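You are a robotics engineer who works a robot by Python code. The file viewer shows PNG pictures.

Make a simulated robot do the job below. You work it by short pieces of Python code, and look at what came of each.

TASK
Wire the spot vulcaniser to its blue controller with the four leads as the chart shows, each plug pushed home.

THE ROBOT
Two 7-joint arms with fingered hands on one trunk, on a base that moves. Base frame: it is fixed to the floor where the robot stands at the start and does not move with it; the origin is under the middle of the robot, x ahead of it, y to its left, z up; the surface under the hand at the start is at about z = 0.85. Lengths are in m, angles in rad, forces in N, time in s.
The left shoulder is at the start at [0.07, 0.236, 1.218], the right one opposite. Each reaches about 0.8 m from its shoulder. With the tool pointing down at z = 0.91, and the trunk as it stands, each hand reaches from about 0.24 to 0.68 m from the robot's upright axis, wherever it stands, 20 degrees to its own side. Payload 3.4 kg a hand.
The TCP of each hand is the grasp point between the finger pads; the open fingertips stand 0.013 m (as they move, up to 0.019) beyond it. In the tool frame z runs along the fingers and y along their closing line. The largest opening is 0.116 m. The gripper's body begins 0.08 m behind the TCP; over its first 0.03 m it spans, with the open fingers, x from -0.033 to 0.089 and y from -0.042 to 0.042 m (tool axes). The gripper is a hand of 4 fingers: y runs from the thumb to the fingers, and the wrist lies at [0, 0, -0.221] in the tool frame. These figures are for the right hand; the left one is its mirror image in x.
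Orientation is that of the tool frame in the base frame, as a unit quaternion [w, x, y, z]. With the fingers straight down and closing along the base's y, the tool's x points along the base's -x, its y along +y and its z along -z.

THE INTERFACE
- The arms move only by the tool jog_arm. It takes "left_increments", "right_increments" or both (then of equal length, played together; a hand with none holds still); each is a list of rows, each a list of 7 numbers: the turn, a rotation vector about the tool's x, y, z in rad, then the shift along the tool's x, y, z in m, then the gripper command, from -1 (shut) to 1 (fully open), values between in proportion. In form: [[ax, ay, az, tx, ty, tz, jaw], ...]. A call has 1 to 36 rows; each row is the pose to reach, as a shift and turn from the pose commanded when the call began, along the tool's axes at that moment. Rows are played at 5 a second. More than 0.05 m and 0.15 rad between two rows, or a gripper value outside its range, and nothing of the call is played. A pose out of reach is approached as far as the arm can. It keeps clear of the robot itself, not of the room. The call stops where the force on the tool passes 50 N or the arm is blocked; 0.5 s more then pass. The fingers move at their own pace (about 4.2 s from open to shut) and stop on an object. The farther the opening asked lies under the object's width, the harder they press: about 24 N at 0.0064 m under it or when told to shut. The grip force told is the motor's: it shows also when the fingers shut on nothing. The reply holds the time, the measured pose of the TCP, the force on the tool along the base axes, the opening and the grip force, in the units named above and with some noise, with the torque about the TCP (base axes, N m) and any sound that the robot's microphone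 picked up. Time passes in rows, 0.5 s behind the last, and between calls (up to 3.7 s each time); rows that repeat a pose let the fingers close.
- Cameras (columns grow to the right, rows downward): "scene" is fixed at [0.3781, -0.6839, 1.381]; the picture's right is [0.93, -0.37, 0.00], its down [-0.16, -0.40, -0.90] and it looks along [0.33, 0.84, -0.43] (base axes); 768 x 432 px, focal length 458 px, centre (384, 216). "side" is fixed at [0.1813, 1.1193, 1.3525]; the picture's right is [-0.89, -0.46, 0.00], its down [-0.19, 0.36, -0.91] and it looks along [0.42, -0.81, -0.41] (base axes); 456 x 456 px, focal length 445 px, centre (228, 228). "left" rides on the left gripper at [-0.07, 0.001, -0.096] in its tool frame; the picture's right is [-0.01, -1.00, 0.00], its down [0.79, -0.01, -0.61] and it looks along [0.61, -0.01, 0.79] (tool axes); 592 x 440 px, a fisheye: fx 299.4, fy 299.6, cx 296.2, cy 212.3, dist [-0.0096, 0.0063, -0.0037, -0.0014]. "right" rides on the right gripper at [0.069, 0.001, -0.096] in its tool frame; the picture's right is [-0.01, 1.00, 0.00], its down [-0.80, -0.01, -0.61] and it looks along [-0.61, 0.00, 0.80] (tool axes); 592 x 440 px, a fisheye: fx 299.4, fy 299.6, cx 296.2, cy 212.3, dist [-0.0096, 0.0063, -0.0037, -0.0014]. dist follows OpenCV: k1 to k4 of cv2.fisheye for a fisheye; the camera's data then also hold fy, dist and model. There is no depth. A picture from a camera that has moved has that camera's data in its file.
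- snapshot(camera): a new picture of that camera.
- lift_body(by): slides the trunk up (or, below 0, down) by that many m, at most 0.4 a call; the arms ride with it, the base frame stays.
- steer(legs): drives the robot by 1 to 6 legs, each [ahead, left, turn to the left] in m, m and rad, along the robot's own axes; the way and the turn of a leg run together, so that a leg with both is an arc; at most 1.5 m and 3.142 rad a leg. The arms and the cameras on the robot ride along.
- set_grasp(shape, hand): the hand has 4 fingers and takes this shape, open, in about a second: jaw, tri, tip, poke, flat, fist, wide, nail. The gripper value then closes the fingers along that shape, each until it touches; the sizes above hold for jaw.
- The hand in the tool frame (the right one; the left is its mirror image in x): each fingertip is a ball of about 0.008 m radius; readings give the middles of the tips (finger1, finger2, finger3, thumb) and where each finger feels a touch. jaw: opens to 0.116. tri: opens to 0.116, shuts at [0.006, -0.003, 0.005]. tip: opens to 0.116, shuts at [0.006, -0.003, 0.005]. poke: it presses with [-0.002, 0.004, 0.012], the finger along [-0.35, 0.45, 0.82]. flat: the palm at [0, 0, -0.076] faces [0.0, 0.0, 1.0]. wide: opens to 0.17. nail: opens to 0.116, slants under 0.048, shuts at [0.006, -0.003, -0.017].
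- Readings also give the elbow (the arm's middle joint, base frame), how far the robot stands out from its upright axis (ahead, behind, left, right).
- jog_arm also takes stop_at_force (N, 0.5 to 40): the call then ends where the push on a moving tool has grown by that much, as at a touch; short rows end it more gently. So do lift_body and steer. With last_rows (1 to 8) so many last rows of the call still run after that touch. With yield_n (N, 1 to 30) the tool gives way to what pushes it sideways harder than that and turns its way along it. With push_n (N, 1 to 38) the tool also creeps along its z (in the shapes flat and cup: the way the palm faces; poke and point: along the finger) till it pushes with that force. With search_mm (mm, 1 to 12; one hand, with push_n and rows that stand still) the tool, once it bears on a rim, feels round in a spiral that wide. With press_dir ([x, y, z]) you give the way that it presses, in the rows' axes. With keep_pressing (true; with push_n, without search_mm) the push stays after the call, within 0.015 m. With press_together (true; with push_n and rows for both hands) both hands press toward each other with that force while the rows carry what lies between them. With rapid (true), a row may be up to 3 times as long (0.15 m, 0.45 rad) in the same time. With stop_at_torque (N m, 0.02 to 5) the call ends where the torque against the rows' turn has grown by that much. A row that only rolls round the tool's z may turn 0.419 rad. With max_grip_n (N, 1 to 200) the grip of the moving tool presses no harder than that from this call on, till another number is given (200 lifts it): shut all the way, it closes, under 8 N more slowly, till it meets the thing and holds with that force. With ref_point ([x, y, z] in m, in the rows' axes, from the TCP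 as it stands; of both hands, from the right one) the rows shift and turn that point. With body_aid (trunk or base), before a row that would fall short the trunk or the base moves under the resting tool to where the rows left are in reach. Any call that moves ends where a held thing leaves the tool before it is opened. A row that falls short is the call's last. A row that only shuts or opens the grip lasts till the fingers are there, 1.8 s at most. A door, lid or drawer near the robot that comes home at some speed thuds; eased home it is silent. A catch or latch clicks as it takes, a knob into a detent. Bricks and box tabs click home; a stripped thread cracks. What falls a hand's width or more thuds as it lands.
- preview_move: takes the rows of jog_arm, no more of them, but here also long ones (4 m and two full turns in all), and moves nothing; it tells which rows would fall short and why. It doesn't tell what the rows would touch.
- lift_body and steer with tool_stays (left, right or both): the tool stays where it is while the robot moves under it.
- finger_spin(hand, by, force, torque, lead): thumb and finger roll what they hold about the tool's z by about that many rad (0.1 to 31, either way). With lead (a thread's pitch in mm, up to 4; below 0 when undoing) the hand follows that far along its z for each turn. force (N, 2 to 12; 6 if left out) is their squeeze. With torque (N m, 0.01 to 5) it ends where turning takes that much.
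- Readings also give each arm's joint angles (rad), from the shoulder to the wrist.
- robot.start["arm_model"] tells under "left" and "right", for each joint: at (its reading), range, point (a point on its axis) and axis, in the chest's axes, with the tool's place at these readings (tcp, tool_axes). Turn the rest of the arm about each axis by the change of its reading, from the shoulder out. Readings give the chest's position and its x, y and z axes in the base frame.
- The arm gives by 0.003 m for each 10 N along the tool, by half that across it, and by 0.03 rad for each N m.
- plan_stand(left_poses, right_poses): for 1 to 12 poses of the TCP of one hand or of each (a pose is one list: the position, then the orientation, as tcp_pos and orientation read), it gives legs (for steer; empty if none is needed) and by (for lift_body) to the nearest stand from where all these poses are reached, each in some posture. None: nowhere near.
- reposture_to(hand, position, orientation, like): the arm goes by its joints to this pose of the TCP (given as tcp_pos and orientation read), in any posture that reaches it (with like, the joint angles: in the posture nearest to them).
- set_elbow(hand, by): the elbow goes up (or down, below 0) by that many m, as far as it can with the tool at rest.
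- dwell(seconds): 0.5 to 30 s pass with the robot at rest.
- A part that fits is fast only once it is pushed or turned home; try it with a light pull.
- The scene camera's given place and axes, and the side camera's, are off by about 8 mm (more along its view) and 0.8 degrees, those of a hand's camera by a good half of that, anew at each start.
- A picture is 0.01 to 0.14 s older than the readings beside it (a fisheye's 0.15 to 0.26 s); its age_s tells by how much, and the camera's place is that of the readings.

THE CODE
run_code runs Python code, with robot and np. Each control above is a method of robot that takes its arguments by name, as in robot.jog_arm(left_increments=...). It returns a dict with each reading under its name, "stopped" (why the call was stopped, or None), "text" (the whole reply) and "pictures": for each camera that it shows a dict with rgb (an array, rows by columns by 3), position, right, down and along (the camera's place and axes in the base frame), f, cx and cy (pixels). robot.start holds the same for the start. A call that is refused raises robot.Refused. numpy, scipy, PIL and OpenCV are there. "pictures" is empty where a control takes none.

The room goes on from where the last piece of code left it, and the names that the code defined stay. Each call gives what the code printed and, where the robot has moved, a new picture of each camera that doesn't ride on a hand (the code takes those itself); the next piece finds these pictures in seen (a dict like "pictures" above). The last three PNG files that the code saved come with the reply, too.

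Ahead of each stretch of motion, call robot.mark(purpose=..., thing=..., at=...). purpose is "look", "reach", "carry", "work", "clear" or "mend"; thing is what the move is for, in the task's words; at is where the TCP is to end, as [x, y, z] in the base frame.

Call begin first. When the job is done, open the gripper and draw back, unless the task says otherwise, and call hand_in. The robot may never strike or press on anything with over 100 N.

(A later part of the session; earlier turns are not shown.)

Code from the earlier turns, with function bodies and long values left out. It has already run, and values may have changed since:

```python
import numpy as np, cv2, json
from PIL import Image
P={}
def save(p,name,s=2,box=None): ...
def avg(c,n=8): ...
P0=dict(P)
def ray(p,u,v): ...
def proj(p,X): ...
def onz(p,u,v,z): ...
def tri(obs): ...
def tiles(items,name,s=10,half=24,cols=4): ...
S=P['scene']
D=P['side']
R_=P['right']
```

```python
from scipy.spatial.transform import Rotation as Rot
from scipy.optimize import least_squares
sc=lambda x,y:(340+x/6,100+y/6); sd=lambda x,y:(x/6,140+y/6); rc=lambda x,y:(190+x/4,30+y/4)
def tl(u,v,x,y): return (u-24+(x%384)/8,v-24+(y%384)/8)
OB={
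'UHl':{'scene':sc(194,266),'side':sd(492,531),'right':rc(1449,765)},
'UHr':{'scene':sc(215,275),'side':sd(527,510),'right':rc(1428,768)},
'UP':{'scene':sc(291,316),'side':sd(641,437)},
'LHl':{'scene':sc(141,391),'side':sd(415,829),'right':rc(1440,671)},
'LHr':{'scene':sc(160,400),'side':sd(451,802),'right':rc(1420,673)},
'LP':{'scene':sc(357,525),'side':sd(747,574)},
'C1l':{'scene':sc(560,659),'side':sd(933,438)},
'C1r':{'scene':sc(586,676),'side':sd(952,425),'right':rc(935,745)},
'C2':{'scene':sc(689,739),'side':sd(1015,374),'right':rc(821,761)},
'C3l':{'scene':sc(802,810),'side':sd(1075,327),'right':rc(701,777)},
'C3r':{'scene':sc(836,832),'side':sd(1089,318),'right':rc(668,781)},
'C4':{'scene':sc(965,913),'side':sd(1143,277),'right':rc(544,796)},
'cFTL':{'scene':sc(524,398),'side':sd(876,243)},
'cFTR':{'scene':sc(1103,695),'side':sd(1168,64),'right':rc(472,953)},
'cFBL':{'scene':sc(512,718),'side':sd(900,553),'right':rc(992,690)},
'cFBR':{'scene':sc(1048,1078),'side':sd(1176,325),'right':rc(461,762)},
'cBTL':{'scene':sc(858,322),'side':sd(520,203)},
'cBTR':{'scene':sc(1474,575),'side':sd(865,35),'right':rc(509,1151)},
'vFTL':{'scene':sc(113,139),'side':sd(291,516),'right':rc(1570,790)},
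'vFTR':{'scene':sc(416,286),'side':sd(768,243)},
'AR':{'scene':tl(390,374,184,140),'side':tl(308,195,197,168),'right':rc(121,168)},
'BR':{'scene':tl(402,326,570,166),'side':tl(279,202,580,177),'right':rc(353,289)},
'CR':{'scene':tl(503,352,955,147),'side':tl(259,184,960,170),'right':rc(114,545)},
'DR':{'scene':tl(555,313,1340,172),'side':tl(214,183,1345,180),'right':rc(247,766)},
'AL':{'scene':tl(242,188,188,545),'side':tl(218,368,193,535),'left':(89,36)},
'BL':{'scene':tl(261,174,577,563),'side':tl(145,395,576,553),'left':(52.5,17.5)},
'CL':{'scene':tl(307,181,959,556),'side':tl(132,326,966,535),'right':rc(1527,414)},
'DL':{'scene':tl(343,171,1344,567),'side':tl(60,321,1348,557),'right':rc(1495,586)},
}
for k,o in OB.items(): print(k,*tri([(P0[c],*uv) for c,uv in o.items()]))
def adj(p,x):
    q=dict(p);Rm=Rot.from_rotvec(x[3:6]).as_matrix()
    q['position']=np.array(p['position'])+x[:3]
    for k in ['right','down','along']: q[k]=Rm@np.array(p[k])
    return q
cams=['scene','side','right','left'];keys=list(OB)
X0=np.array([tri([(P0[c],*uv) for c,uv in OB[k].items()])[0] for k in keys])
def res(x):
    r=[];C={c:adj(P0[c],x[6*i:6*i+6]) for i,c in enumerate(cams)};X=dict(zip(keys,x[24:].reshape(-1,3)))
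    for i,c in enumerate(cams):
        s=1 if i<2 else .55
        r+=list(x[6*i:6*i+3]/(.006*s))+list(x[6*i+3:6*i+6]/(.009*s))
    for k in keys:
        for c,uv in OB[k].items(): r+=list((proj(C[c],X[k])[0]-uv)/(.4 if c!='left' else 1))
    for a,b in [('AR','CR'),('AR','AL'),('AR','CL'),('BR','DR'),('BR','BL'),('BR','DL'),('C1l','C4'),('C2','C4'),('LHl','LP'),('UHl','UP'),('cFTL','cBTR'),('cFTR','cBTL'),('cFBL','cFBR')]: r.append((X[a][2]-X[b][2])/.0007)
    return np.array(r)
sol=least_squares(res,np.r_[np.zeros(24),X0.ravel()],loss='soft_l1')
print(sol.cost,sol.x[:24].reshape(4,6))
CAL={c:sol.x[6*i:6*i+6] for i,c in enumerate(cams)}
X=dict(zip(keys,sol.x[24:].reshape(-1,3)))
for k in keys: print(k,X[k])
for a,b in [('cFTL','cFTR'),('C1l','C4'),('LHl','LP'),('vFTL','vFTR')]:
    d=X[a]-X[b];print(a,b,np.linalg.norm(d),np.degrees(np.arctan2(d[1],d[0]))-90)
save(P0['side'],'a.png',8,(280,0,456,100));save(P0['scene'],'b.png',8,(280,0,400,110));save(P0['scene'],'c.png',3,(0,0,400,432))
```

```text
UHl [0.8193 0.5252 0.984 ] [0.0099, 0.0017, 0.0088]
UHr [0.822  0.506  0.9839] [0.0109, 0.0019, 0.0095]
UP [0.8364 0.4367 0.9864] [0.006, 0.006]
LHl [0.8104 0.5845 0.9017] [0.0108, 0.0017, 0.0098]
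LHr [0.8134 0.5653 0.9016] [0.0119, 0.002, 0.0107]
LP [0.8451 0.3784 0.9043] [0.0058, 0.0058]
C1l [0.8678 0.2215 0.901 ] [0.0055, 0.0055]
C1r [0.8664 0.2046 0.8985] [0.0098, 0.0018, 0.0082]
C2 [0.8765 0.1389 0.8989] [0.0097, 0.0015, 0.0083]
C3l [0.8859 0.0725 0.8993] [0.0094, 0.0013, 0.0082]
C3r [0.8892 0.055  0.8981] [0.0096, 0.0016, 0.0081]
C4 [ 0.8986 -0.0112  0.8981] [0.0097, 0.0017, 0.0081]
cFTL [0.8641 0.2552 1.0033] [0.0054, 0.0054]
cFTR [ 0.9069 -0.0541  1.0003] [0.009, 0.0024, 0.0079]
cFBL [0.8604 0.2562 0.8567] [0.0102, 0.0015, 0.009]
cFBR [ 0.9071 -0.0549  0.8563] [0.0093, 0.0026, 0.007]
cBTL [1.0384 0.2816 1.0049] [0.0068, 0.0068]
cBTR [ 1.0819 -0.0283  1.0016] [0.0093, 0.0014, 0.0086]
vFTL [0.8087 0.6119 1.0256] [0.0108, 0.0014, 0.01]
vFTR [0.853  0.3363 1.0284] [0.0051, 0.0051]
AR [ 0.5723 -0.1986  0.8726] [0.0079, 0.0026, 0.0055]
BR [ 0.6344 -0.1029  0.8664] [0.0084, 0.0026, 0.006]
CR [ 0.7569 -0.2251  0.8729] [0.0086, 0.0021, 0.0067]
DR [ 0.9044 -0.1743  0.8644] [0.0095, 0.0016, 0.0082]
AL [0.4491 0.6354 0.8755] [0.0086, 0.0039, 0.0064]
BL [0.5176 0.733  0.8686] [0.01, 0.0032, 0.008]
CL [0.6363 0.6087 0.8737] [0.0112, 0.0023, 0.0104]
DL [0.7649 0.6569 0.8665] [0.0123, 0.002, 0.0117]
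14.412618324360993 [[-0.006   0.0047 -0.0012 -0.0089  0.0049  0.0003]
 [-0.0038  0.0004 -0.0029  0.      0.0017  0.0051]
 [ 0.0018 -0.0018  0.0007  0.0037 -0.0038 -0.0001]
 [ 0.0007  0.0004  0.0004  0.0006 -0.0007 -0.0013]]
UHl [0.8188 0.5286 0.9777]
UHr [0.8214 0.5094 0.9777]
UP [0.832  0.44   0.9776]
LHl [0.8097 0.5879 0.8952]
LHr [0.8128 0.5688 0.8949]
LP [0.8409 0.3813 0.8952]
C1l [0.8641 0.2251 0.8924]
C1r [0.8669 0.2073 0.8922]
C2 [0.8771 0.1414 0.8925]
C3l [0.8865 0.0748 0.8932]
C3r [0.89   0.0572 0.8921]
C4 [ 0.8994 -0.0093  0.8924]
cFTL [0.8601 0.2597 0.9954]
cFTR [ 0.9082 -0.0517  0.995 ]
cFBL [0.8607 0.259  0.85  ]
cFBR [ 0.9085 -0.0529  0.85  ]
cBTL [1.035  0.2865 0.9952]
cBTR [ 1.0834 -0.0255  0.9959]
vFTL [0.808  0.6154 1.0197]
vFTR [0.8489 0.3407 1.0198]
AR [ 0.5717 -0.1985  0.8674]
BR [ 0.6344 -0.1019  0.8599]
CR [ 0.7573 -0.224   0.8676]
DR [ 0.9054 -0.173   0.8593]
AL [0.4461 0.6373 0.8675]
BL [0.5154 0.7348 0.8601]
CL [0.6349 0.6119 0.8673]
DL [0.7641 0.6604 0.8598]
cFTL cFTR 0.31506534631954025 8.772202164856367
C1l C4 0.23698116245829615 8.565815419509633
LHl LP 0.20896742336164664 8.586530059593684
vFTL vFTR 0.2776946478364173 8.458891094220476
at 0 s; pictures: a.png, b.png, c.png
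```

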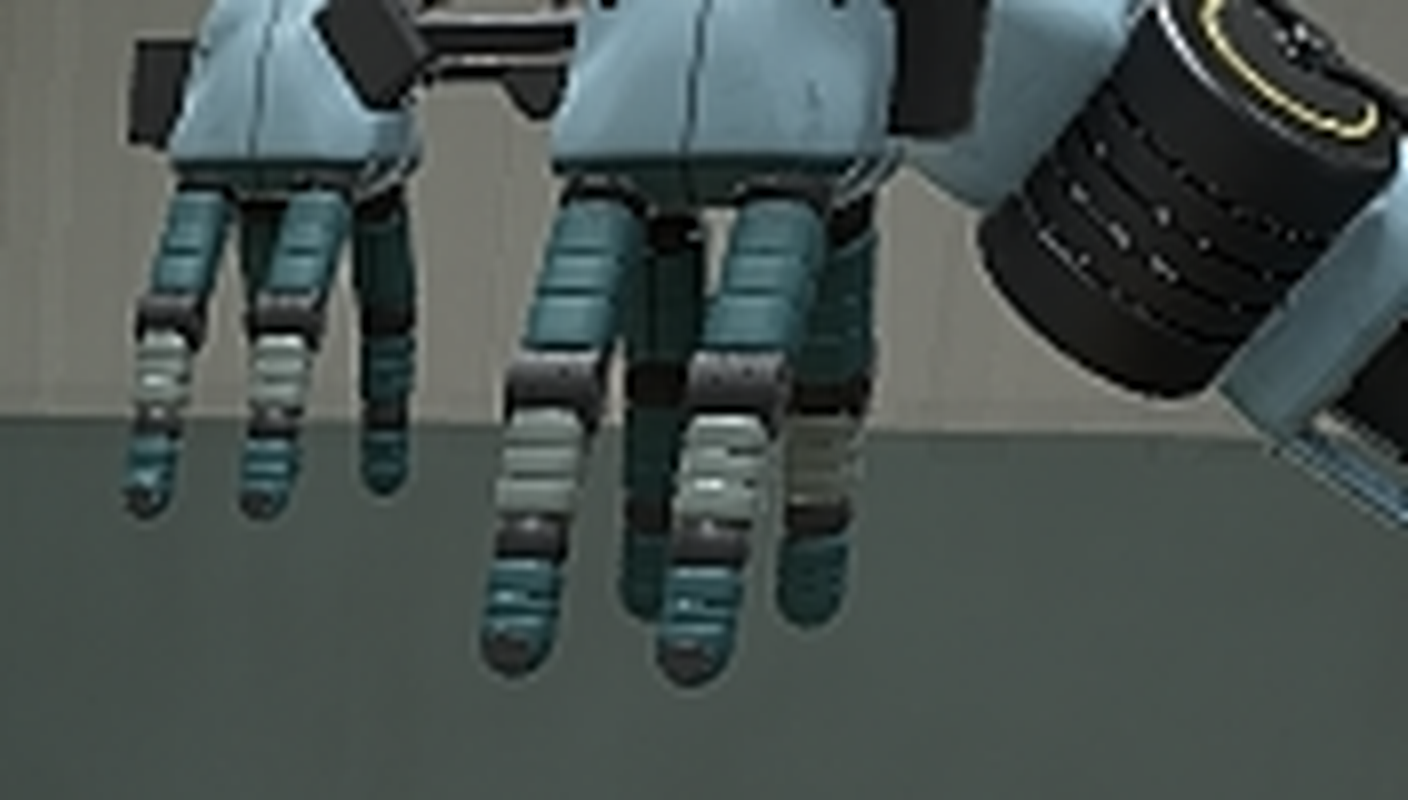

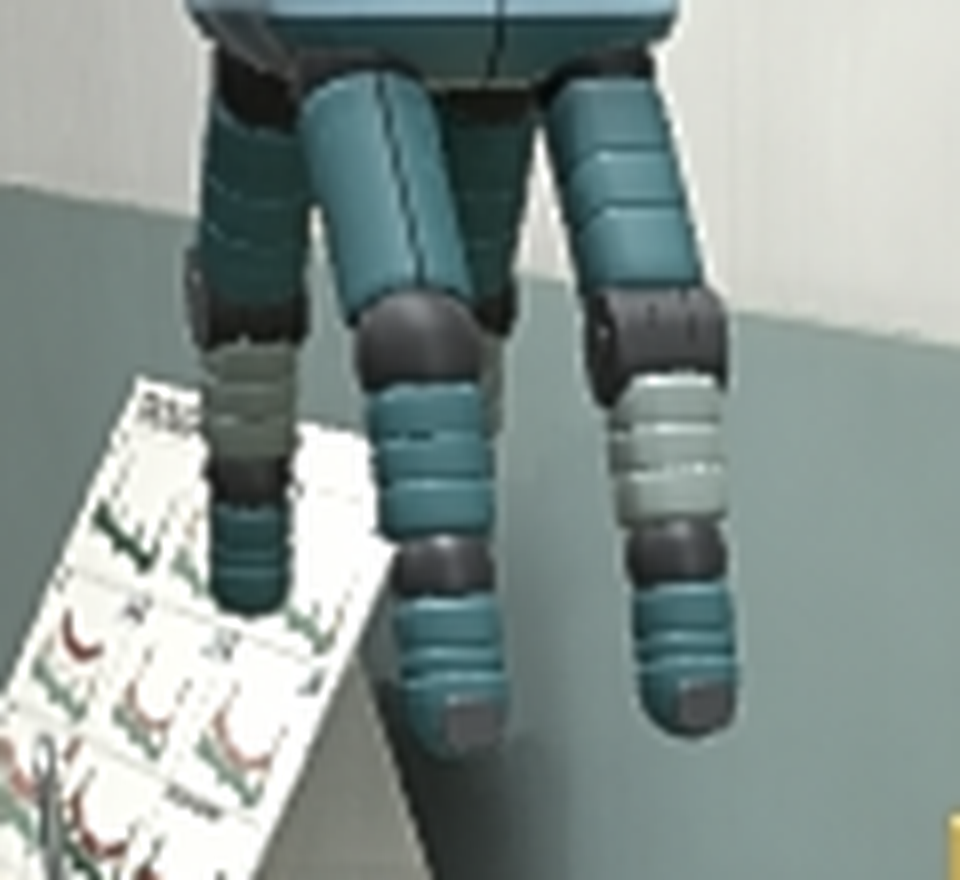

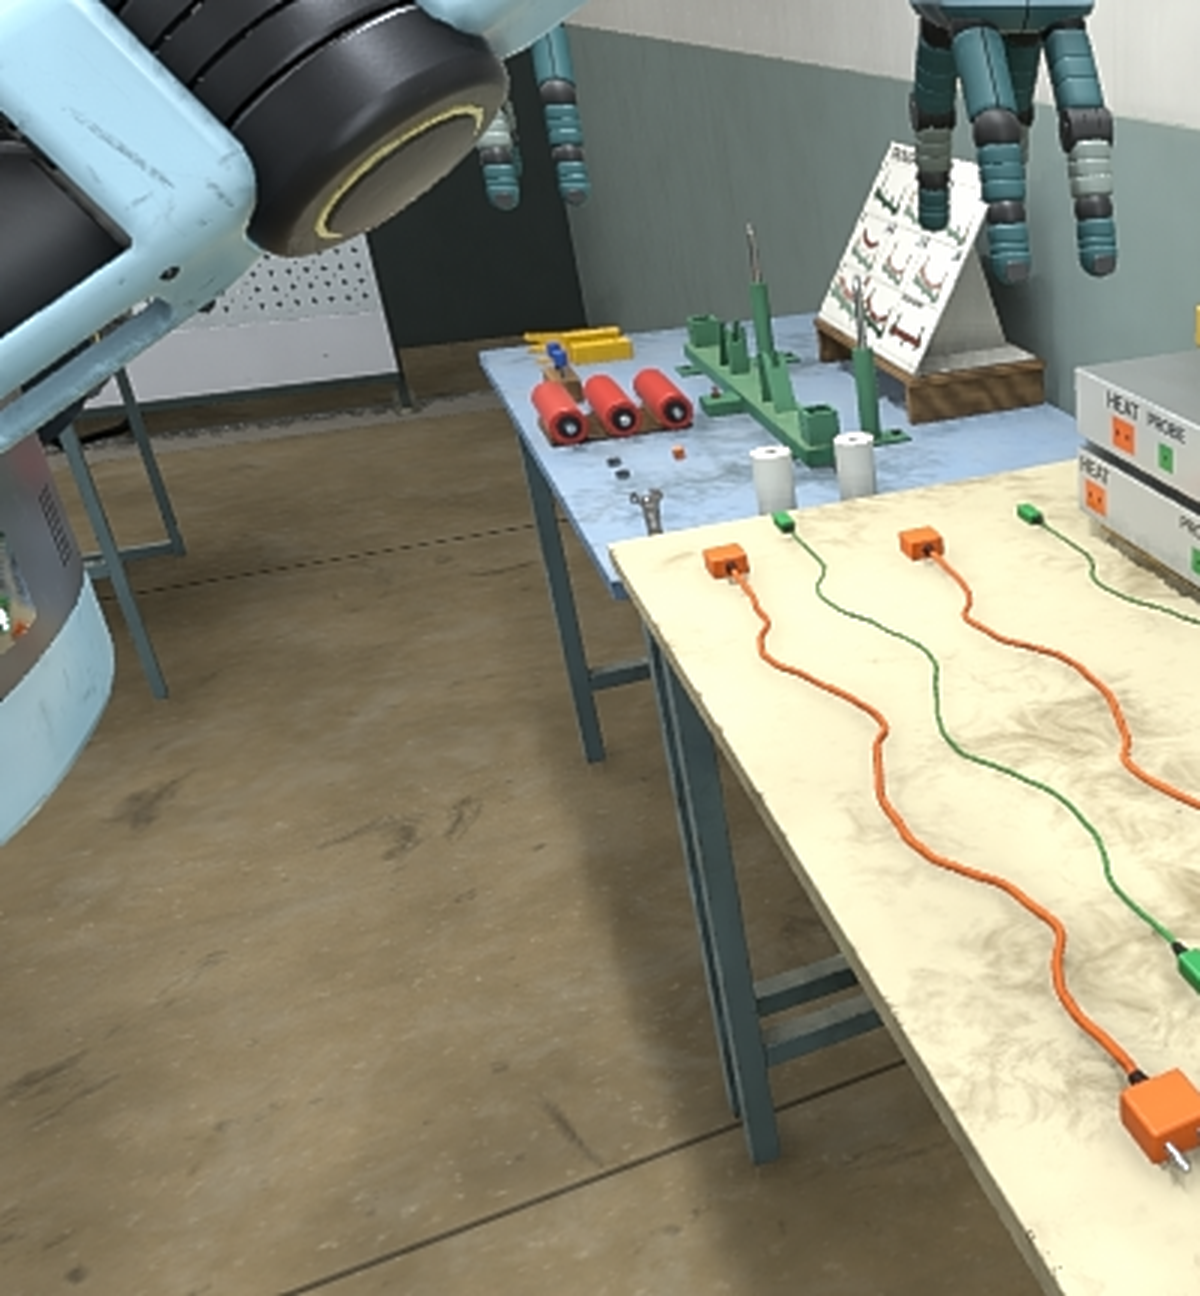

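```python
from PIL import ImageDraw
def q2R(q): return Rot.from_quat([q[1],q[2],q[3],q[0]]).as_matrix()
def R2q(R):
    q=Rot.from_matrix(R).as_quat();return [float(q[3]),float(q[0]),float(q[1]),float(q[2])]
st=robot.start
C={c:adj(P0[c],CAL[c]) for c in cams}
def overlay(p,name,pts=(),lines=(),s=4,box=None):
    im=Image.fromarray(np.clip(np.asarray(p['rgb']),0,255).astype(np.uint8))
    if box is None: box=(0,0,im.width,im.height)
    im=im.crop(box);im=im.resize((int(im.width*s),int(im.height*s)),Image.BICUBIC);d=ImageDraw.Draw(im)
    f=lambda Xs:(proj(p,np.array(Xs))-np.array(box[:2]))*s
    for L in lines: d.line([tuple(q) for q in f(L)],fill=(255,0,255),width=1)
    if len(pts):
        for u,v in f(pts): d.line([u-4,v,u+4,v],fill=(255,0,0));d.line([u,v-4,u,v+4],fill=(255,0,0))
    if name: im.save(name)
    return im
pts=[];lines=[]
for h in ['left','right']:
    Rm=q2R(st[h+'_orientation']);p=np.array(st[h+'_tcp_pos'])
    pts+=[p+Rm@np.array(t) for t in st[h+'_fingertips']]
    for z in [-0.08,-0.123]:
        lines.append([p+Rm@np.array([x,y,z]) for x,y in [(-.033,-.042),(-.033,.042),(.033,.042),(.033,-.042),(-.033,-.042)]])
overlay(C['side'],'a.png',pts,lines,8,(280,0,456,100));overlay(C['scene'],'b.png',pts,lines,5,(140,0,400,110))
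TH=np.radians(8.6);e1=np.array([np.cos(TH),np.sin(TH),0]);e2=np.array([-np.sin(TH),np.cos(TH),0]);ez=np.array([0,0,1.])
tb=lambda x:np.array([x@e1,x@e2,x[2]])
for c,u,v in [('scene',203,182),('scene',353,430),('scene',691,297),('side',339,190),('side',251,450),('right',152,43),('left',61,95)]: print(c,u,v,tb(onz(C[c],u,v,.846)))
print('legs',tb(onz(C['scene'],255,387,0)),tb(onz(C['side'],305,388,0)),tb(onz(C['side'],337,264,0)))
for k in keys: print(k,tb(X[k]))
for z in [0.15,.2,.25,.3]: print('base front',z,onz(C['left'],355,68,z),onz(C['left'],302,120,z),onz(C['left'],407,120,z))
print([tb(onz(C['scene'],*tl(390,374,*q),.8674)) for q in [(58,120),(212,45),(309,160),(155,236)]])
print([tb(onz(C['scene'],*tl(390,374,*q),.856)) for q in [(238,322),(327,283),(187,252),(275,212),(93,62)]])
print([tb(onz(C['scene'],*tl(402,326,*q),.86)) for q in [(500,128),(551,110),(639,200),(586,224)]])
print([tb(onz(C['scene'],*tl(402,326,*q),.852)) for q in [(648,272),(612,230),(494,100)]])
```

```text
scene 203 182 [0.4498 0.6976 0.846 ]
scene 353 430 [ 0.446  -0.3365  0.846 ]
scene 691 297 [ 1.1456 -0.4009  0.846 ]
side 339 190 [ 0.4508 -0.3963  0.846 ]
side 251 450 [0.4473 0.6819 0.846 ]
right 152 43 [ 0.448  -0.3999  0.846 ]
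left 61 95 [0.4507 0.7031 0.846 ]
legs [0.4908 0.6481 0.    ] [ 0.4956 -0.3426  0.    ] [ 0.491  -1.4554  0.    ]
UHl [0.8886 0.4002 0.9777]
UHr [0.8884 0.3809 0.9777]
UP [0.8884 0.3107 0.9776]
LHl [0.8885 0.4602 0.8952]
LHr [0.8887 0.4408 0.8949]
LP [0.8885 0.2512 0.8952]
C1l [0.888  0.0933 0.8924]
C1r [0.8881 0.0753 0.8922]
C2 [0.8884 0.0086 0.8925]
C3l [ 0.8877 -0.0586  0.8932]
C3r [ 0.8885 -0.0765  0.8921]
C4 [ 0.8879 -0.1436  0.8924]
cFTL [0.8893 0.1282 0.9954]
cFTR [ 0.8902 -0.1869  0.995 ]
cFBL [0.8897 0.1274 0.85  ]
cFBR [ 0.8904 -0.1881  0.85  ]
cBTL [1.0662 0.1285 0.9952]
cBTR [ 1.0674 -0.1872  0.9959]
vFTL [0.8909 0.4877 1.0197]
vFTR [0.8903 0.21   1.0198]
AR [ 0.5356 -0.2817  0.8674]
BR [ 0.612  -0.1957  0.8599]
CR [ 0.7153 -0.3348  0.8676]
DR [ 0.8694 -0.3064  0.8593]
AL [0.5364 0.5634 0.8675]
BL [0.6195 0.6494 0.8601]
CL [0.7193 0.5101 0.8673]
DL [0.8543 0.5387 0.8598]
base front 0.15 [0.2276 0.0188 0.15  ] [-0.0093  0.2288  0.15  ] [ 0.0148 -0.2375  0.15  ]
base front 0.2 [0.2357 0.0285 0.2   ] [0.0085 0.2299 0.2   ] [ 0.0316 -0.2173  0.2   ]
base front 0.25 [0.2438 0.0382 0.25  ] [0.0263 0.231  0.25  ] [ 0.0484 -0.1971  0.25  ]
base front 0.3 [0.2519 0.0479 0.3   ] [0.0441 0.2321 0.3   ] [ 0.0652 -0.1769  0.3   ]
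[array([ 0.5175, -0.2651,  0.8674]), array([ 0.5532, -0.2629,  0.8674]), array([ 0.5532, -0.2979,  0.8674]), array([ 0.5187, -0.2994,  0.8674])]
[array([ 0.5269, -0.3153,  0.856 ]), array([ 0.5459, -0.3158,  0.856 ]), array([ 0.5275, -0.2963,  0.856 ]), array([ 0.5469, -0.2962,  0.856 ]), array([ 0.5367, -0.2446,  0.856 ])]
[array([ 0.6056, -0.1768,  0.86  ]), array([ 0.6186, -0.1773,  0.86  ]), array([ 0.6188, -0.2126,  0.86  ]), array([ 0.6048, -0.2133,  0.86  ])]
[array([ 0.6131, -0.225 ,  0.852 ]), array([ 0.6138, -0.2099,  0.852 ]), array([ 0.6148, -0.1592,  0.852 ])]
at 0 s; pictures: a.png, b.png
```

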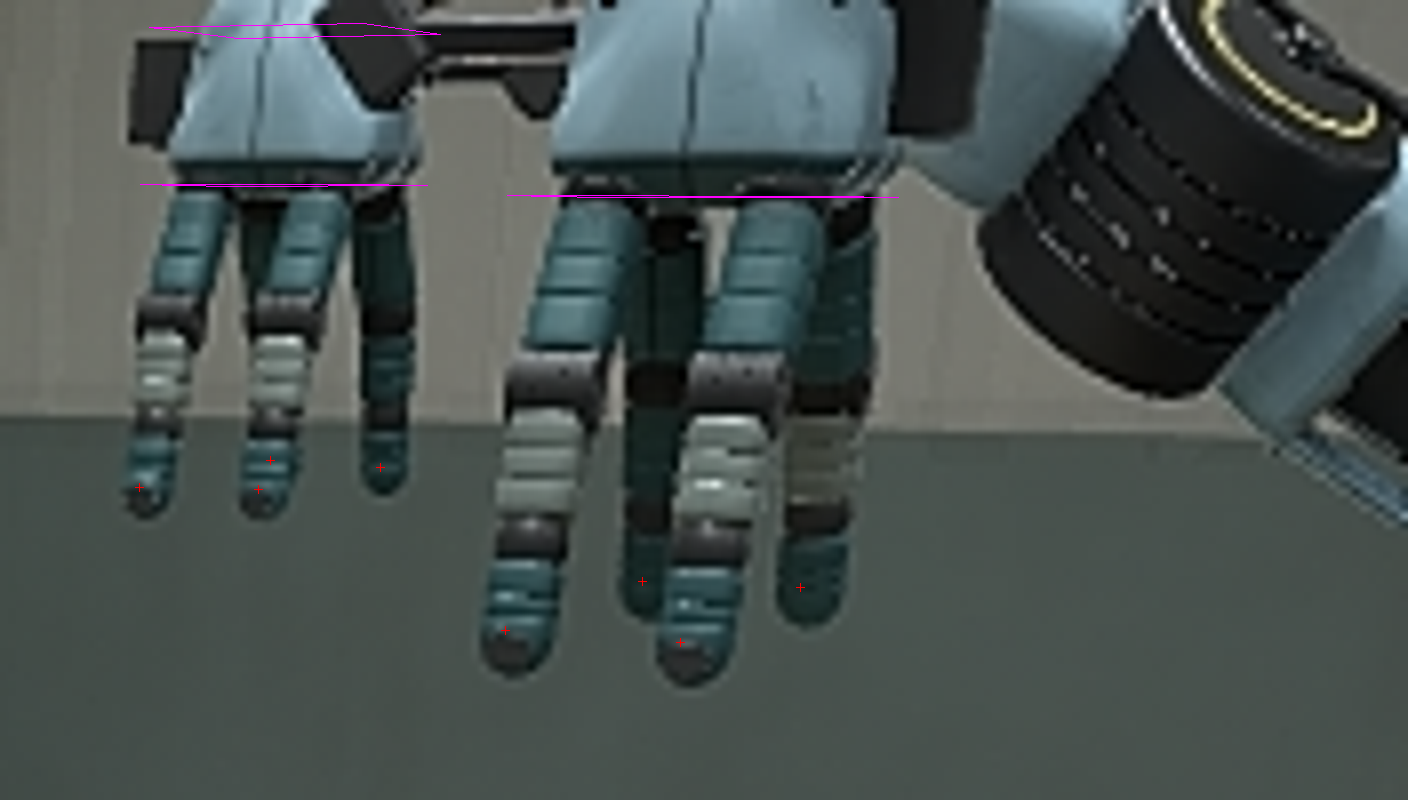

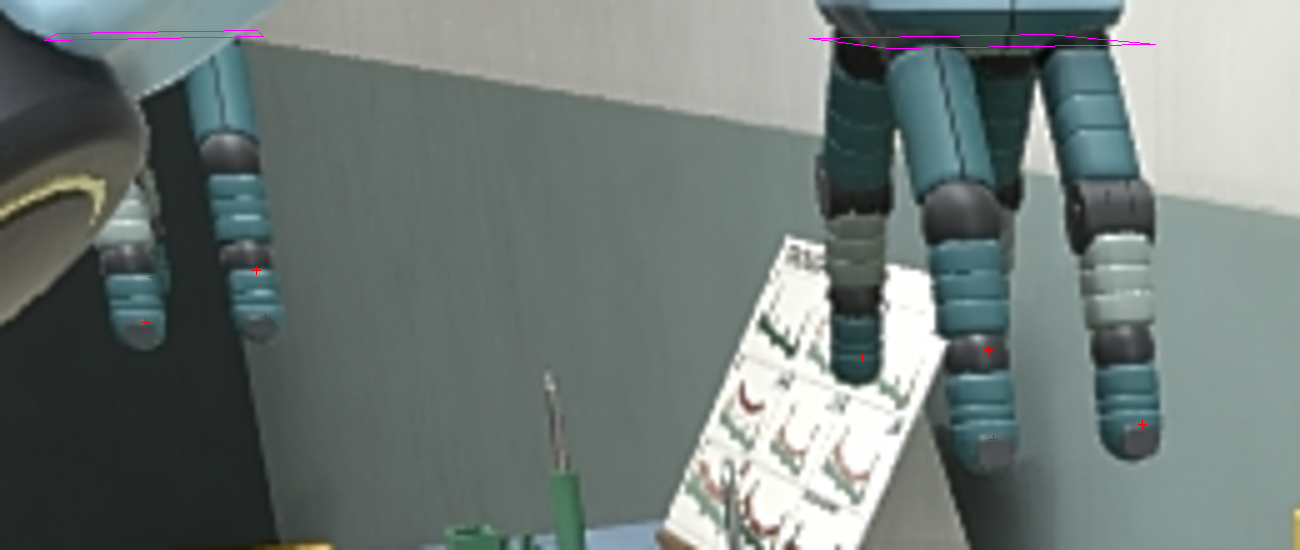

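```python
AM=robot.start['arm_model']
def fk(h,q):
    m=AM[h];Rm=np.eye(3);t=np.zeros(3);pts=[]
    for i in range(7):
        a=np.array(m['axis'][i]);a=a/np.linalg.norm(a);p=np.array(m['point'][i]);pts.append(Rm@p+t)
        Ri=Rot.from_rotvec(a*(q[i]-m['at'][i])).as_matrix()
        t=Rm@(p-Ri@p)+t;Rm=Rm@Ri
    return Rm@np.array(m['tcp'])+t,Rm@np.array(m['tool_axes']).T,np.array(pts)
def ik(h,p,Rm,q0,w=0.003):
    rg=np.array(AM[h]['range']);mid=rg.mean(1);hw=(rg[:,1]-rg[:,0])/2
    def f(q):
        a,b,_=fk(h,q);return np.r_[a-p,0.2*Rot.from_matrix(b@Rm.T).as_rotvec(),w*((q-mid)/hw)**3]
    s=least_squares(f,np.clip(q0,rg[:,0]+.02,rg[:,1]-.02),bounds=(rg[:,0]+.01,rg[:,1]-.01),max_nfev=60)
    return s.x,np.linalg.norm(s.fun[:6])
bt=lambda d,l,z:d*e1+l*e2+z*ez
SG={'left':1,'right':-1}
def toolR(h,yaw,tilt=0,roll=0):
    # yaw: heading of plug in base frame; tilt: fingers lean toward the plug's nose; roll about the plug's axis
    f=np.array([np.cos(yaw),np.sin(yaw),0]);z=np.sin(tilt)*f-np.cos(tilt)*ez;x=SG[h]*(np.cos(tilt)*f+np.sin(tilt)*ez)
    return Rot.from_rotvec(f*roll).as_matrix()@np.stack([x,np.cross(z,x),z],1)
d2r=np.radians
for k in ['UH','LH','C1','C3']: X[k]=(X[k+'l']+X[k+'r'])/2
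def test(D0,L0,H):
    for h,ks in [('left',['DL','CL','BL','AL','LP','LH','UP','UH']),('right',['DR','CR','BR','AR','C4','C1','C2','C3'])]:
        for k in ks:
            x=tb(X[k])
            if k[1] in 'LR' and k[0] in 'ABCD':
                yaw=SG[h]*np.pi/2;p=x+np.array([0,-SG[h]*.026,-.002])
            else: yaw=0;p=x+np.array([-.044,0,.008])
            q,e=ik(h,p-np.array([D0,L0,H]),toolR(h,yaw,d2r(5)),np.array([.5,1.2,0.,1.2,-.6,1.2,2.0]))
            print(h,k,q.round(2),round(e,4),(fk(h,q)[2][3]+[D0,L0,H]).round(2))
test(0.31,0.14,1.218)
```

```text
left DL [ 0.65  0.36 -0.07  1.15 -2.85  1.81  2.99] 0.0134 [0.56 0.47 1.03]
left CL [ 1.9   1.05 -2.56  1.5  -0.97  0.98  2.99] 0.0932 [0.53 0.6  1.25]
left BL [-0.73  2.56 -0.53  2.   -0.42  0.2   2.78] 0.0003 [0.54 0.54 1.37]
left AL [ 0.28  2.   -1.08  2.45  1.14 -0.83  0.79] 0.0001 [0.36 0.63 1.31]
left LP [ 1.42  0.49 -1.65  1.43 -1.75  1.35  2.54] 0.0 [0.63 0.48 1.18]
left LH [ 1.35  0.95 -1.55  1.48 -1.73  1.32  2.12] 0.0 [0.56 0.58 1.18]
left UP [ 1.66  0.67 -1.73  1.55 -1.57  1.41  2.45] 0.0 [0.61 0.52 1.23]
left UH [ 1.62  0.87 -1.68  1.57 -1.59  1.43  2.28] 0.0 [0.58 0.56 1.23]
right DR [ 0.76  0.43 -0.14  0.97 -2.81  1.71  2.99] 0.0002 [ 0.57 -0.21  1.06]
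right CR [ 1.98  1.25 -2.56  1.46 -1.19  1.05  2.99] 0.06 [ 0.48 -0.35  1.24]
right BR [-0.71  2.56 -0.31  2.26 -0.49  0.1   2.99] 0.0553 [ 0.54 -0.26  1.37]
right AR [ 0.27  2.   -1.07  2.46  1.13 -0.84  0.8 ] 0.0001 [ 0.37 -0.36  1.31]
right C4 [ 1.35  0.9  -1.57  1.51 -1.75  1.33  2.2 ] 0.0 [ 0.57 -0.29  1.18]
right C1 [ 1.42  0.31 -1.67  1.31 -1.75  1.35  2.6 ] 0.0 [ 0.64 -0.15  1.18]
right C2 [ 1.41  0.54 -1.65  1.45 -1.76  1.35  2.51] 0.0 [ 0.62 -0.21  1.18]
right C3 [ 1.38  0.74 -1.61  1.51 -1.76  1.34  2.37] 0.0 [ 0.59 -0.26  1.18]
at 0 s; pictures: none, as the robot has not moved
```

```python
QF=np.array([1.2,.9,-1.4,1.5,1.4,-1.2,0.])
def test(D0,L0,H):
    for h,ks in [('left',['DL','CL','BL','AL','LP','LH','UP','UH']),('right',['DR','CR','BR','AR','C4','C1','C2','C3'])]:
        for k in ks:
            x=tb(X[k])
            if k[1] in 'LR' and k[0] in 'ABCD':
                yaw=SG[h]*np.pi/2;p=x+np.array([0,-SG[h]*.026,-.002])
            else: yaw=0;p=x+np.array([-.044,0,.008])
            q,e=ik(h,p-np.array([D0,L0,H]),toolR(h,yaw,d2r(5)),QF)
            print(h,k,q.round(2),round(e,4),(fk(h,q)[2][3]+[D0,L0,H]).round(2))
test(0.30,0.14,1.218)
CH=np.array([0.003,0.001,1.2183])
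HOV={}
for h,k in [('left','DL'),('right','DR')]:
    x=tb(X[k]);p=np.array([0.80-0.30,x[1]-SG[h]*.026-0.14,1.0]);Rm=toolR(h,SG[h]*np.pi/2,d2r(3))
    q,e=ik(h,p-CH,Rm,QF);HOV[h]=(p,Rm,q);print(h,p,q,e)
    q0=np.array(st[h+'_joint angles']);a=fk(h,q0)[0];b=fk(h,q)[0]
    for s in np.linspace(0,1,9):
        t,_,pts=fk(h,q0+(q-q0)*s);u=np.clip((t-a)@(b-a)/((b-a)@(b-a)),0,1)
        print('  ',(t+CH).round(3),round(np.linalg.norm(t-a-u*(b-a)),3),(pts[3]+CH).round(2))
```

```text
left DL [ 1.21  0.81 -1.44  1.11  1.32 -1.38  0.32] 0.0 [0.56 0.55 1.15]
left CL [ 1.05  1.23 -1.39  1.88  1.24 -1.38  0.68] 0.0 [0.47 0.62 1.17]
left BL [ 0.3   1.77 -0.9   1.97  1.43 -0.98  0.35] 0.0 [0.37 0.65 1.25]
left AL [ 0.39  1.95 -1.14  2.42  1.16 -0.91  0.75] 0.0001 [0.35 0.64 1.29]
left LP [ 1.38  0.46 -1.59  1.37  1.35 -1.38 -0.65] 0.0 [0.62 0.47 1.17]
left LH [ 1.28  0.91 -1.46  1.43  1.37 -1.36 -1.05] 0.0 [0.55 0.57 1.17]
left UP [ 1.59  0.65 -1.64  1.49  1.53 -1.46 -0.72] 0.0 [0.6  0.52 1.22]
left UH [ 1.56  0.84 -1.6   1.52  1.52 -1.47 -0.89] 0.0 [0.57 0.56 1.22]
right DR [ 1.21  0.76 -1.37  0.88  1.32 -1.37  0.13] 0.0 [ 0.57 -0.27  1.15]
right CR [ 0.87  1.38 -1.19  1.73  1.31 -1.32  0.37] 0.0 [ 0.43 -0.36  1.18]
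right BR [ 0.68  1.43 -1.19  2.31  1.09 -1.36  0.93] 0.0 [ 0.42 -0.36  1.17]
right AR [ 0.39  1.94 -1.13  2.43  1.15 -0.91  0.76] 0.0001 [ 0.35 -0.36  1.29]
right C4 [ 1.3   0.86 -1.48  1.45  1.36 -1.36 -0.97] 0.0 [ 0.56 -0.29  1.17]
right C1 [ 1.38  0.29 -1.6   1.25  1.35 -1.39 -0.59] 0.0 [ 0.63 -0.15  1.17]
right C2 [ 1.37  0.51 -1.58  1.39  1.35 -1.38 -0.67] 0.0 [ 0.61 -0.21  1.17]
right C3 [ 1.34  0.71 -1.54  1.46  1.35 -1.37 -0.8 ] 0.0 [ 0.59 -0.25  1.17]
left [0.5    0.3727 1.    ] [ 1.6135  1.1184 -1.6225  1.5765  1.5444 -1.5821  0.457 ] 2.1823306762400266e-05
   [0.351 0.253 1.277] 0.0 [0.11 0.42 1.42]
   [0.399 0.228 1.317] 0.068 [0.07 0.45 1.39]
   [0.459 0.262 1.398] 0.163 [0.06 0.48 1.34]
   [0.515 0.366 1.449] 0.264 [0.05 0.5  1.3 ]
   [0.569 0.482 1.412] 0.338 [0.07 0.51 1.26]
   [0.614 0.539 1.293] 0.331 [0.1  0.51 1.23]
   [0.628 0.509 1.15 ] 0.239 [0.14 0.5  1.21]
   [0.587 0.433 1.041] 0.113 [0.18 0.49 1.21]
   [0.5   0.373 1.   ] 0.0 [0.22 0.47 1.22]
right [ 0.5    -0.4204  1.    ] [ 1.5903  1.1705 -1.59    1.4901  1.5286 -1.5892  0.3191] 2.2649010254993784e-05
   [ 0.546 -0.07   1.282] 0.0 [ 0.3  -0.17  1.36]
   [ 0.603 -0.008  1.278] 0.084 [ 0.31 -0.22  1.35]
   [0.655 0.018 1.326] 0.146 [ 0.32 -0.26  1.33]
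   [ 0.717 -0.028  1.38 ] 0.201 [ 0.32 -0.31  1.31]
   [ 0.778 -0.14   1.386] 0.263 [ 0.31 -0.35  1.29]
   [ 0.804 -0.273  1.314] 0.31 [ 0.29 -0.39  1.27]
   [ 0.765 -0.376  1.188] 0.275 [ 0.27 -0.42  1.25]
   [ 0.656 -0.422  1.064] 0.159 [ 0.24 -0.45  1.23]
   [ 0.5  -0.42  1.  ] 0.0 [ 0.2  -0.48  1.22]
at 0 s; pictures: none, as the robot has not moved
```

```python
from scipy.interpolate import CubicSpline, PchipInterpolator
ST=dict(robot.start);JAW={'left':1.0,'right':1.0}
def upd(r):
    global ST
    ST={**ST,**{k:v for k,v in r.items() if k!='pictures'}};return r
def pose(h): return np.array(ST[h+'_tcp_pos']),q2R(ST[h+'_orientation'])
def torow(p0,R0,p,Rm,j): return [float(v) for v in np.r_[Rot.from_matrix(R0.T@Rm).as_rotvec(),R0.T@(p-p0),j]]
g2j=lambda g:float(np.clip(2*g/0.116-1,-1,1))
for h,k in [('left','DL'),('right','DR')]:
    x=tb(X[k]);p=np.array([0.47,x[1]-SG[h]*.02-0.14,1.03]);Rm=toolR(h,SG[h]*np.pi/2,d2r(3))
    q,e=ik(h,p-CH,Rm,QF);HOV[h]=(p,Rm,q);print(h,p,q,e)
rows={}
for h in HOV:
    q0=np.array(st[h+'_joint angles']);q=HOV[h][2];p0,R0=pose(h);off=p0-fk(h,q0)[0];rows[h]=[]
    for s in np.linspace(0,1,31)[1:]:
        t,Rm,_=fk(h,q0+(q-q0)*s);rows[h].append(torow(p0,R0,t+off,Rm,1))
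r=robot.preview_move(left_increments=rows['left'],right_increments=rows['right']);print(r)
print(robot.snapshot(camera='left').keys())
```

```text
left [0.47   0.3787 1.03  ] [ 1.6979  1.2244 -1.63    1.7108  1.5775 -1.6504  0.4831] 2.5986313713694513e-05
right [ 0.47   -0.4264  1.03  ] [ 1.6671  1.2793 -1.5902  1.6228  1.5526 -1.6622  0.3403] 2.7691684014549747e-05
{'stopped': None, 'text': 'left hand would fall short: row 16 (row 16: the arm is stretched; short by 0.03 m and 5.061 rad; another posture of the arm reaches the last pose; with body_aid the robot looks for a place from which the rows are in reach)\nleft fingertips at the last pose, as now bent (base frame): [[0.537, 0.361, 1.022], [0.537, 0.399, 1.024], [0.405, 0.399, 1.024], [0.405, 0.361, 1.022]]\nright fingertips at the last pose, as now bent (base frame): [[0.538, -0.407, 1.02], [0.538, -0.445, 1.022], [0.406, -0.446, 1.022], [0.406, -0.408, 1.02]]', 'left hand would fall short': 'row 16 (row 16: the arm is stretched; short by 0.03 m and 5.061 rad; another posture of the arm reaches the last pose; with body_aid the robot looks for a place from which the rows are in reach)', 'left fingertips at the last pose, as now bent (base frame)': [[0.537, 0.361, 1.022], [0.537, 0.399, 1.024], [0.405, 0.399, 1.024], [0.405, 0.361, 1.022]], 'right fingertips at the last pose, as now bent (base frame)': [[0.538, -0.407, 1.02], [0.538, -0.445, 1.022], [0.406, -0.446, 1.022], [0.406, -0.408, 1.02]], 'pictures': {}}
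dict_keys(['stopped', 'text', 'taken', 'pictures'])
at 0 s; pictures: scene, side
```

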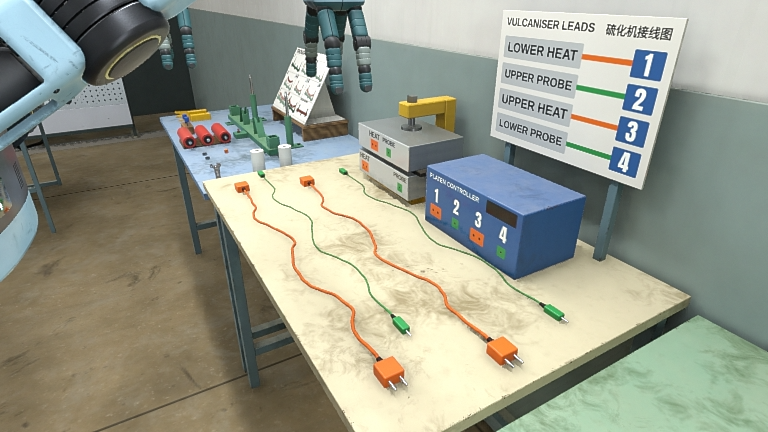

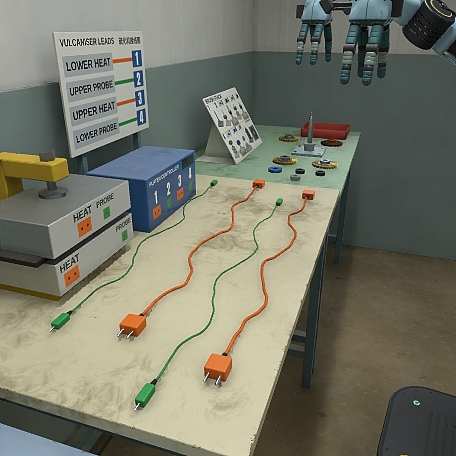

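```python
for h in ['right','left']:
    p,Rm,q=HOV[h]
    robot.mark(purpose='reach',thing='green lead, '+h+' plug',at=[float(v) for v in p])
    try:
        r=upd(robot.reposture_to(hand=h,position=[float(v) for v in p],orientation=R2q(Rm),like=[float(v) for v in q]));print(r['text'])
        if abs(ST[h+'_joint angles'][5]-q[5])>1: break
    except robot.Refused as e: print(h,'refused',e);break
```

```text
clock: 4.7
left_tcp_pos: [0.3534, 0.2523, 1.2741]
left_orientation: [0.0, 0.0, 1.0, 0.0]
left_force: [0.2, 0.0, 1.4]
left_torque: [-0.01, 0.0, 0.02]
left_finger_gap: 0.116
left_finger_force: 0.1
left_shape: jaw
left_fingertips: [[-0.018, 0.066, 0.0046], [0.0188, 0.0656, 0.0051], [0.019, -0.067, 0.0048], [-0.0182, -0.0663, 0.0051]]
left_joint angles: [-0.089, 2.328, 0.682, 1.841, -0.681, 1.761, -0.897]
left_elbow: [0.1083, 0.424, 1.4166]
right_tcp_pos: [0.4696, -0.4263, 1.0305]
right_orientation: [0.017, 0.706, 0.708, -0.017]
right_force: [-0.7, 0.1, 0.1]
right_torque: [-0.01, -0.01, 0.0]
right_finger_gap: 0.1162
right_finger_force: 0.1
right_shape: jaw
right_fingertips: [[0.019, 0.066, 0.0049], [-0.019, 0.0662, 0.0053], [-0.0192, -0.0661, 0.0045], [0.0191, -0.0661, 0.0056]]
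right_joint angles: [1.578, 1.286, -1.478, 1.632, 1.532, -1.688, 0.34]
right_elbow: [0.1729, -0.4909, 1.2215]
trunk travel left (down, up): [-0.725, 0.215]
robot x, y, heading: [0.0025, -0.003, 0.001]
stands out: [0.546, 0.263, 0.499, 0.551]
chest position: [0.0025, -0.0002, 1.2191]
chest axes: [[1.0, 0.0, -0.002], [0.0, 1.0, 0.0005], [0.002, -0.0005, 1.0]]
clock: 9.3
left_tcp_pos: [0.4715, 0.3793, 1.0308]
left_orientation: [-0.018, 0.705, 0.708, 0.02]
left_force: [-0.3, -0.7, -0.2]
left_torque: [0.0, 0.0, 0.01]
left_finger_gap: 0.116
left_finger_force: 0.0
left_shape: jaw
left_fingertips: [[-0.018, 0.066, 0.0046], [0.0188, 0.0656, 0.0051], [0.019, -0.067, 0.0048], [-0.0182, -0.0663, 0.0051]]
left_joint angles: [1.59, 1.237, -1.499, 1.728, 1.541, -1.677, 0.49]
left_elbow: [0.185, 0.4835, 1.2254]
right_tcp_pos: [0.4696, -0.4261, 1.0306]
right_orientation: [0.017, 0.706, 0.708, -0.017]
right_force: [1.0, 0.3, -0.5]
right_torque: [0.01, 0.0, 0.02]
right_finger_gap: 0.1162
right_finger_force: 0.0
right_shape: jaw
right_fingertips: [[0.019, 0.066, 0.0049], [-0.019, 0.0662, 0.0053], [-0.0192, -0.0661, 0.0045], [0.0191, -0.0661, 0.0056]]
right_joint angles: [1.515, 1.286, -1.408, 1.635, 1.515, -1.696, 0.339]
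right_elbow: [0.1732, -0.4909, 1.2204]
trunk travel left (down, up): [-0.725, 0.215]
robot x, y, heading: [0.0025, -0.003, 0.001]
stands out: [0.546, 0.263, 0.548, 0.551]
chest position: [0.0019, 0.0004, 1.2207]
chest axes: [[1.0, 0.0, -0.0025], [0.0, 1.0, 0.0001], [0.0025, -0.0001, 1.0]]
at 9 s; pictures: scene, side
```

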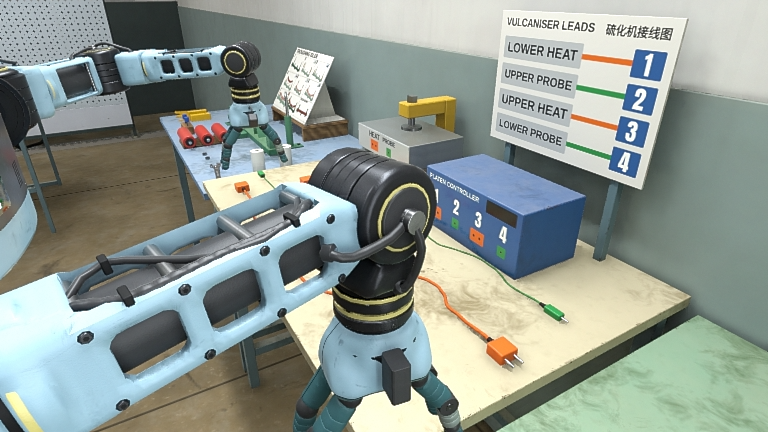

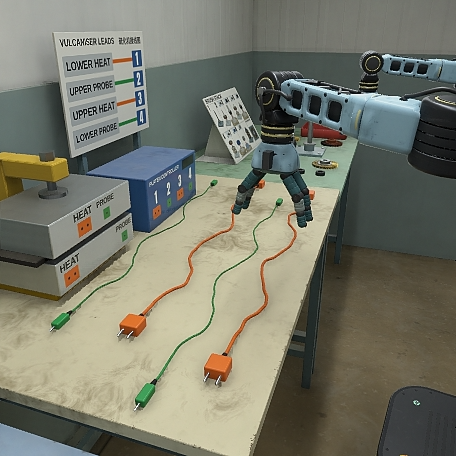

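```python
LOG=[{'st':dict(robot.start),'pics':P0}]
def grab(cs=('scene','side','left','right'),n=4):
    pics={c:avg(c,n) for c in cs};LOG.append({'st':dict(ST),'pics':pics});return len(LOG)-1
print(grab())
d=bt(0.30,0.14,0)[:2]-np.array([0.002,-0.001]);a=-TH/2
leg=[float(np.cos(a)*d[0]-np.sin(a)*d[1]),float(np.sin(a)*d[0]+np.cos(a)*d[1]),float(TH)];print(leg)
robot.mark(purpose='reach',thing='green lead',at=[float(v) for v in bt(.77,-.286,1.03)])
r=upd(robot.steer(legs=[leg]));print(r['text'])
i=grab();print(i)
save(LOG[i]['pics']['left'],'left.png',2.5);save(LOG[i]['pics']['right'],'right.png',2.5)
```

```text
1
[0.28673912676162494, 0.1632466793285923, 0.15009831567151233]
clock: 12.3
left_tcp_pos: [0.6824, 0.6276, 1.0308]
left_orientation: [-0.018, 0.652, 0.758, 0.018]
left_force: [-0.2, 0.6, 0.2]
left_torque: [-0.01, 0.01, -0.01]
left_finger_gap: 0.116
left_finger_force: 0.0
left_shape: jaw
left_fingertips: [[-0.018, 0.066, 0.0046], [0.0188, 0.0656, 0.0051], [0.019, -0.067, 0.0048], [-0.0182, -0.0663, 0.0051]]
left_joint angles: [1.59, 1.237, -1.499, 1.73, 1.541, -1.677, 0.492]
left_elbow: [0.3854, 0.6928, 1.2225]
right_tcp_pos: [0.8002, -0.1685, 1.0309]
right_orientation: [0.018, 0.653, 0.757, -0.017]
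right_force: [0.0, 0.3, -0.1]
right_torque: [0.02, -0.05, 0.0]
right_finger_gap: 0.1162
right_finger_force: 0.0
right_shape: jaw
right_fingertips: [[0.019, 0.066, 0.0049], [-0.019, 0.0662, 0.0053], [-0.0192, -0.0661, 0.0045], [0.0191, -0.0661, 0.0056]]
right_joint angles: [1.515, 1.288, -1.408, 1.635, 1.515, -1.696, 0.34]
right_elbow: [0.5195, -0.2757, 1.2195]
trunk travel left (down, up): [-0.728, 0.212]
robot x, y, heading: [0.2739, 0.1858, 0.152]
stands out: [0.546, 0.263, 0.548, 0.552]
chest position: [0.2764, 0.1849, 1.2201]
chest axes: [[0.9892, 0.1466, -0.0019], [-0.1466, 0.9892, 0.0002], [0.0019, 0.0001, 1.0]]
2
at 12 s; pictures: scene, side, left.png, right.png
```

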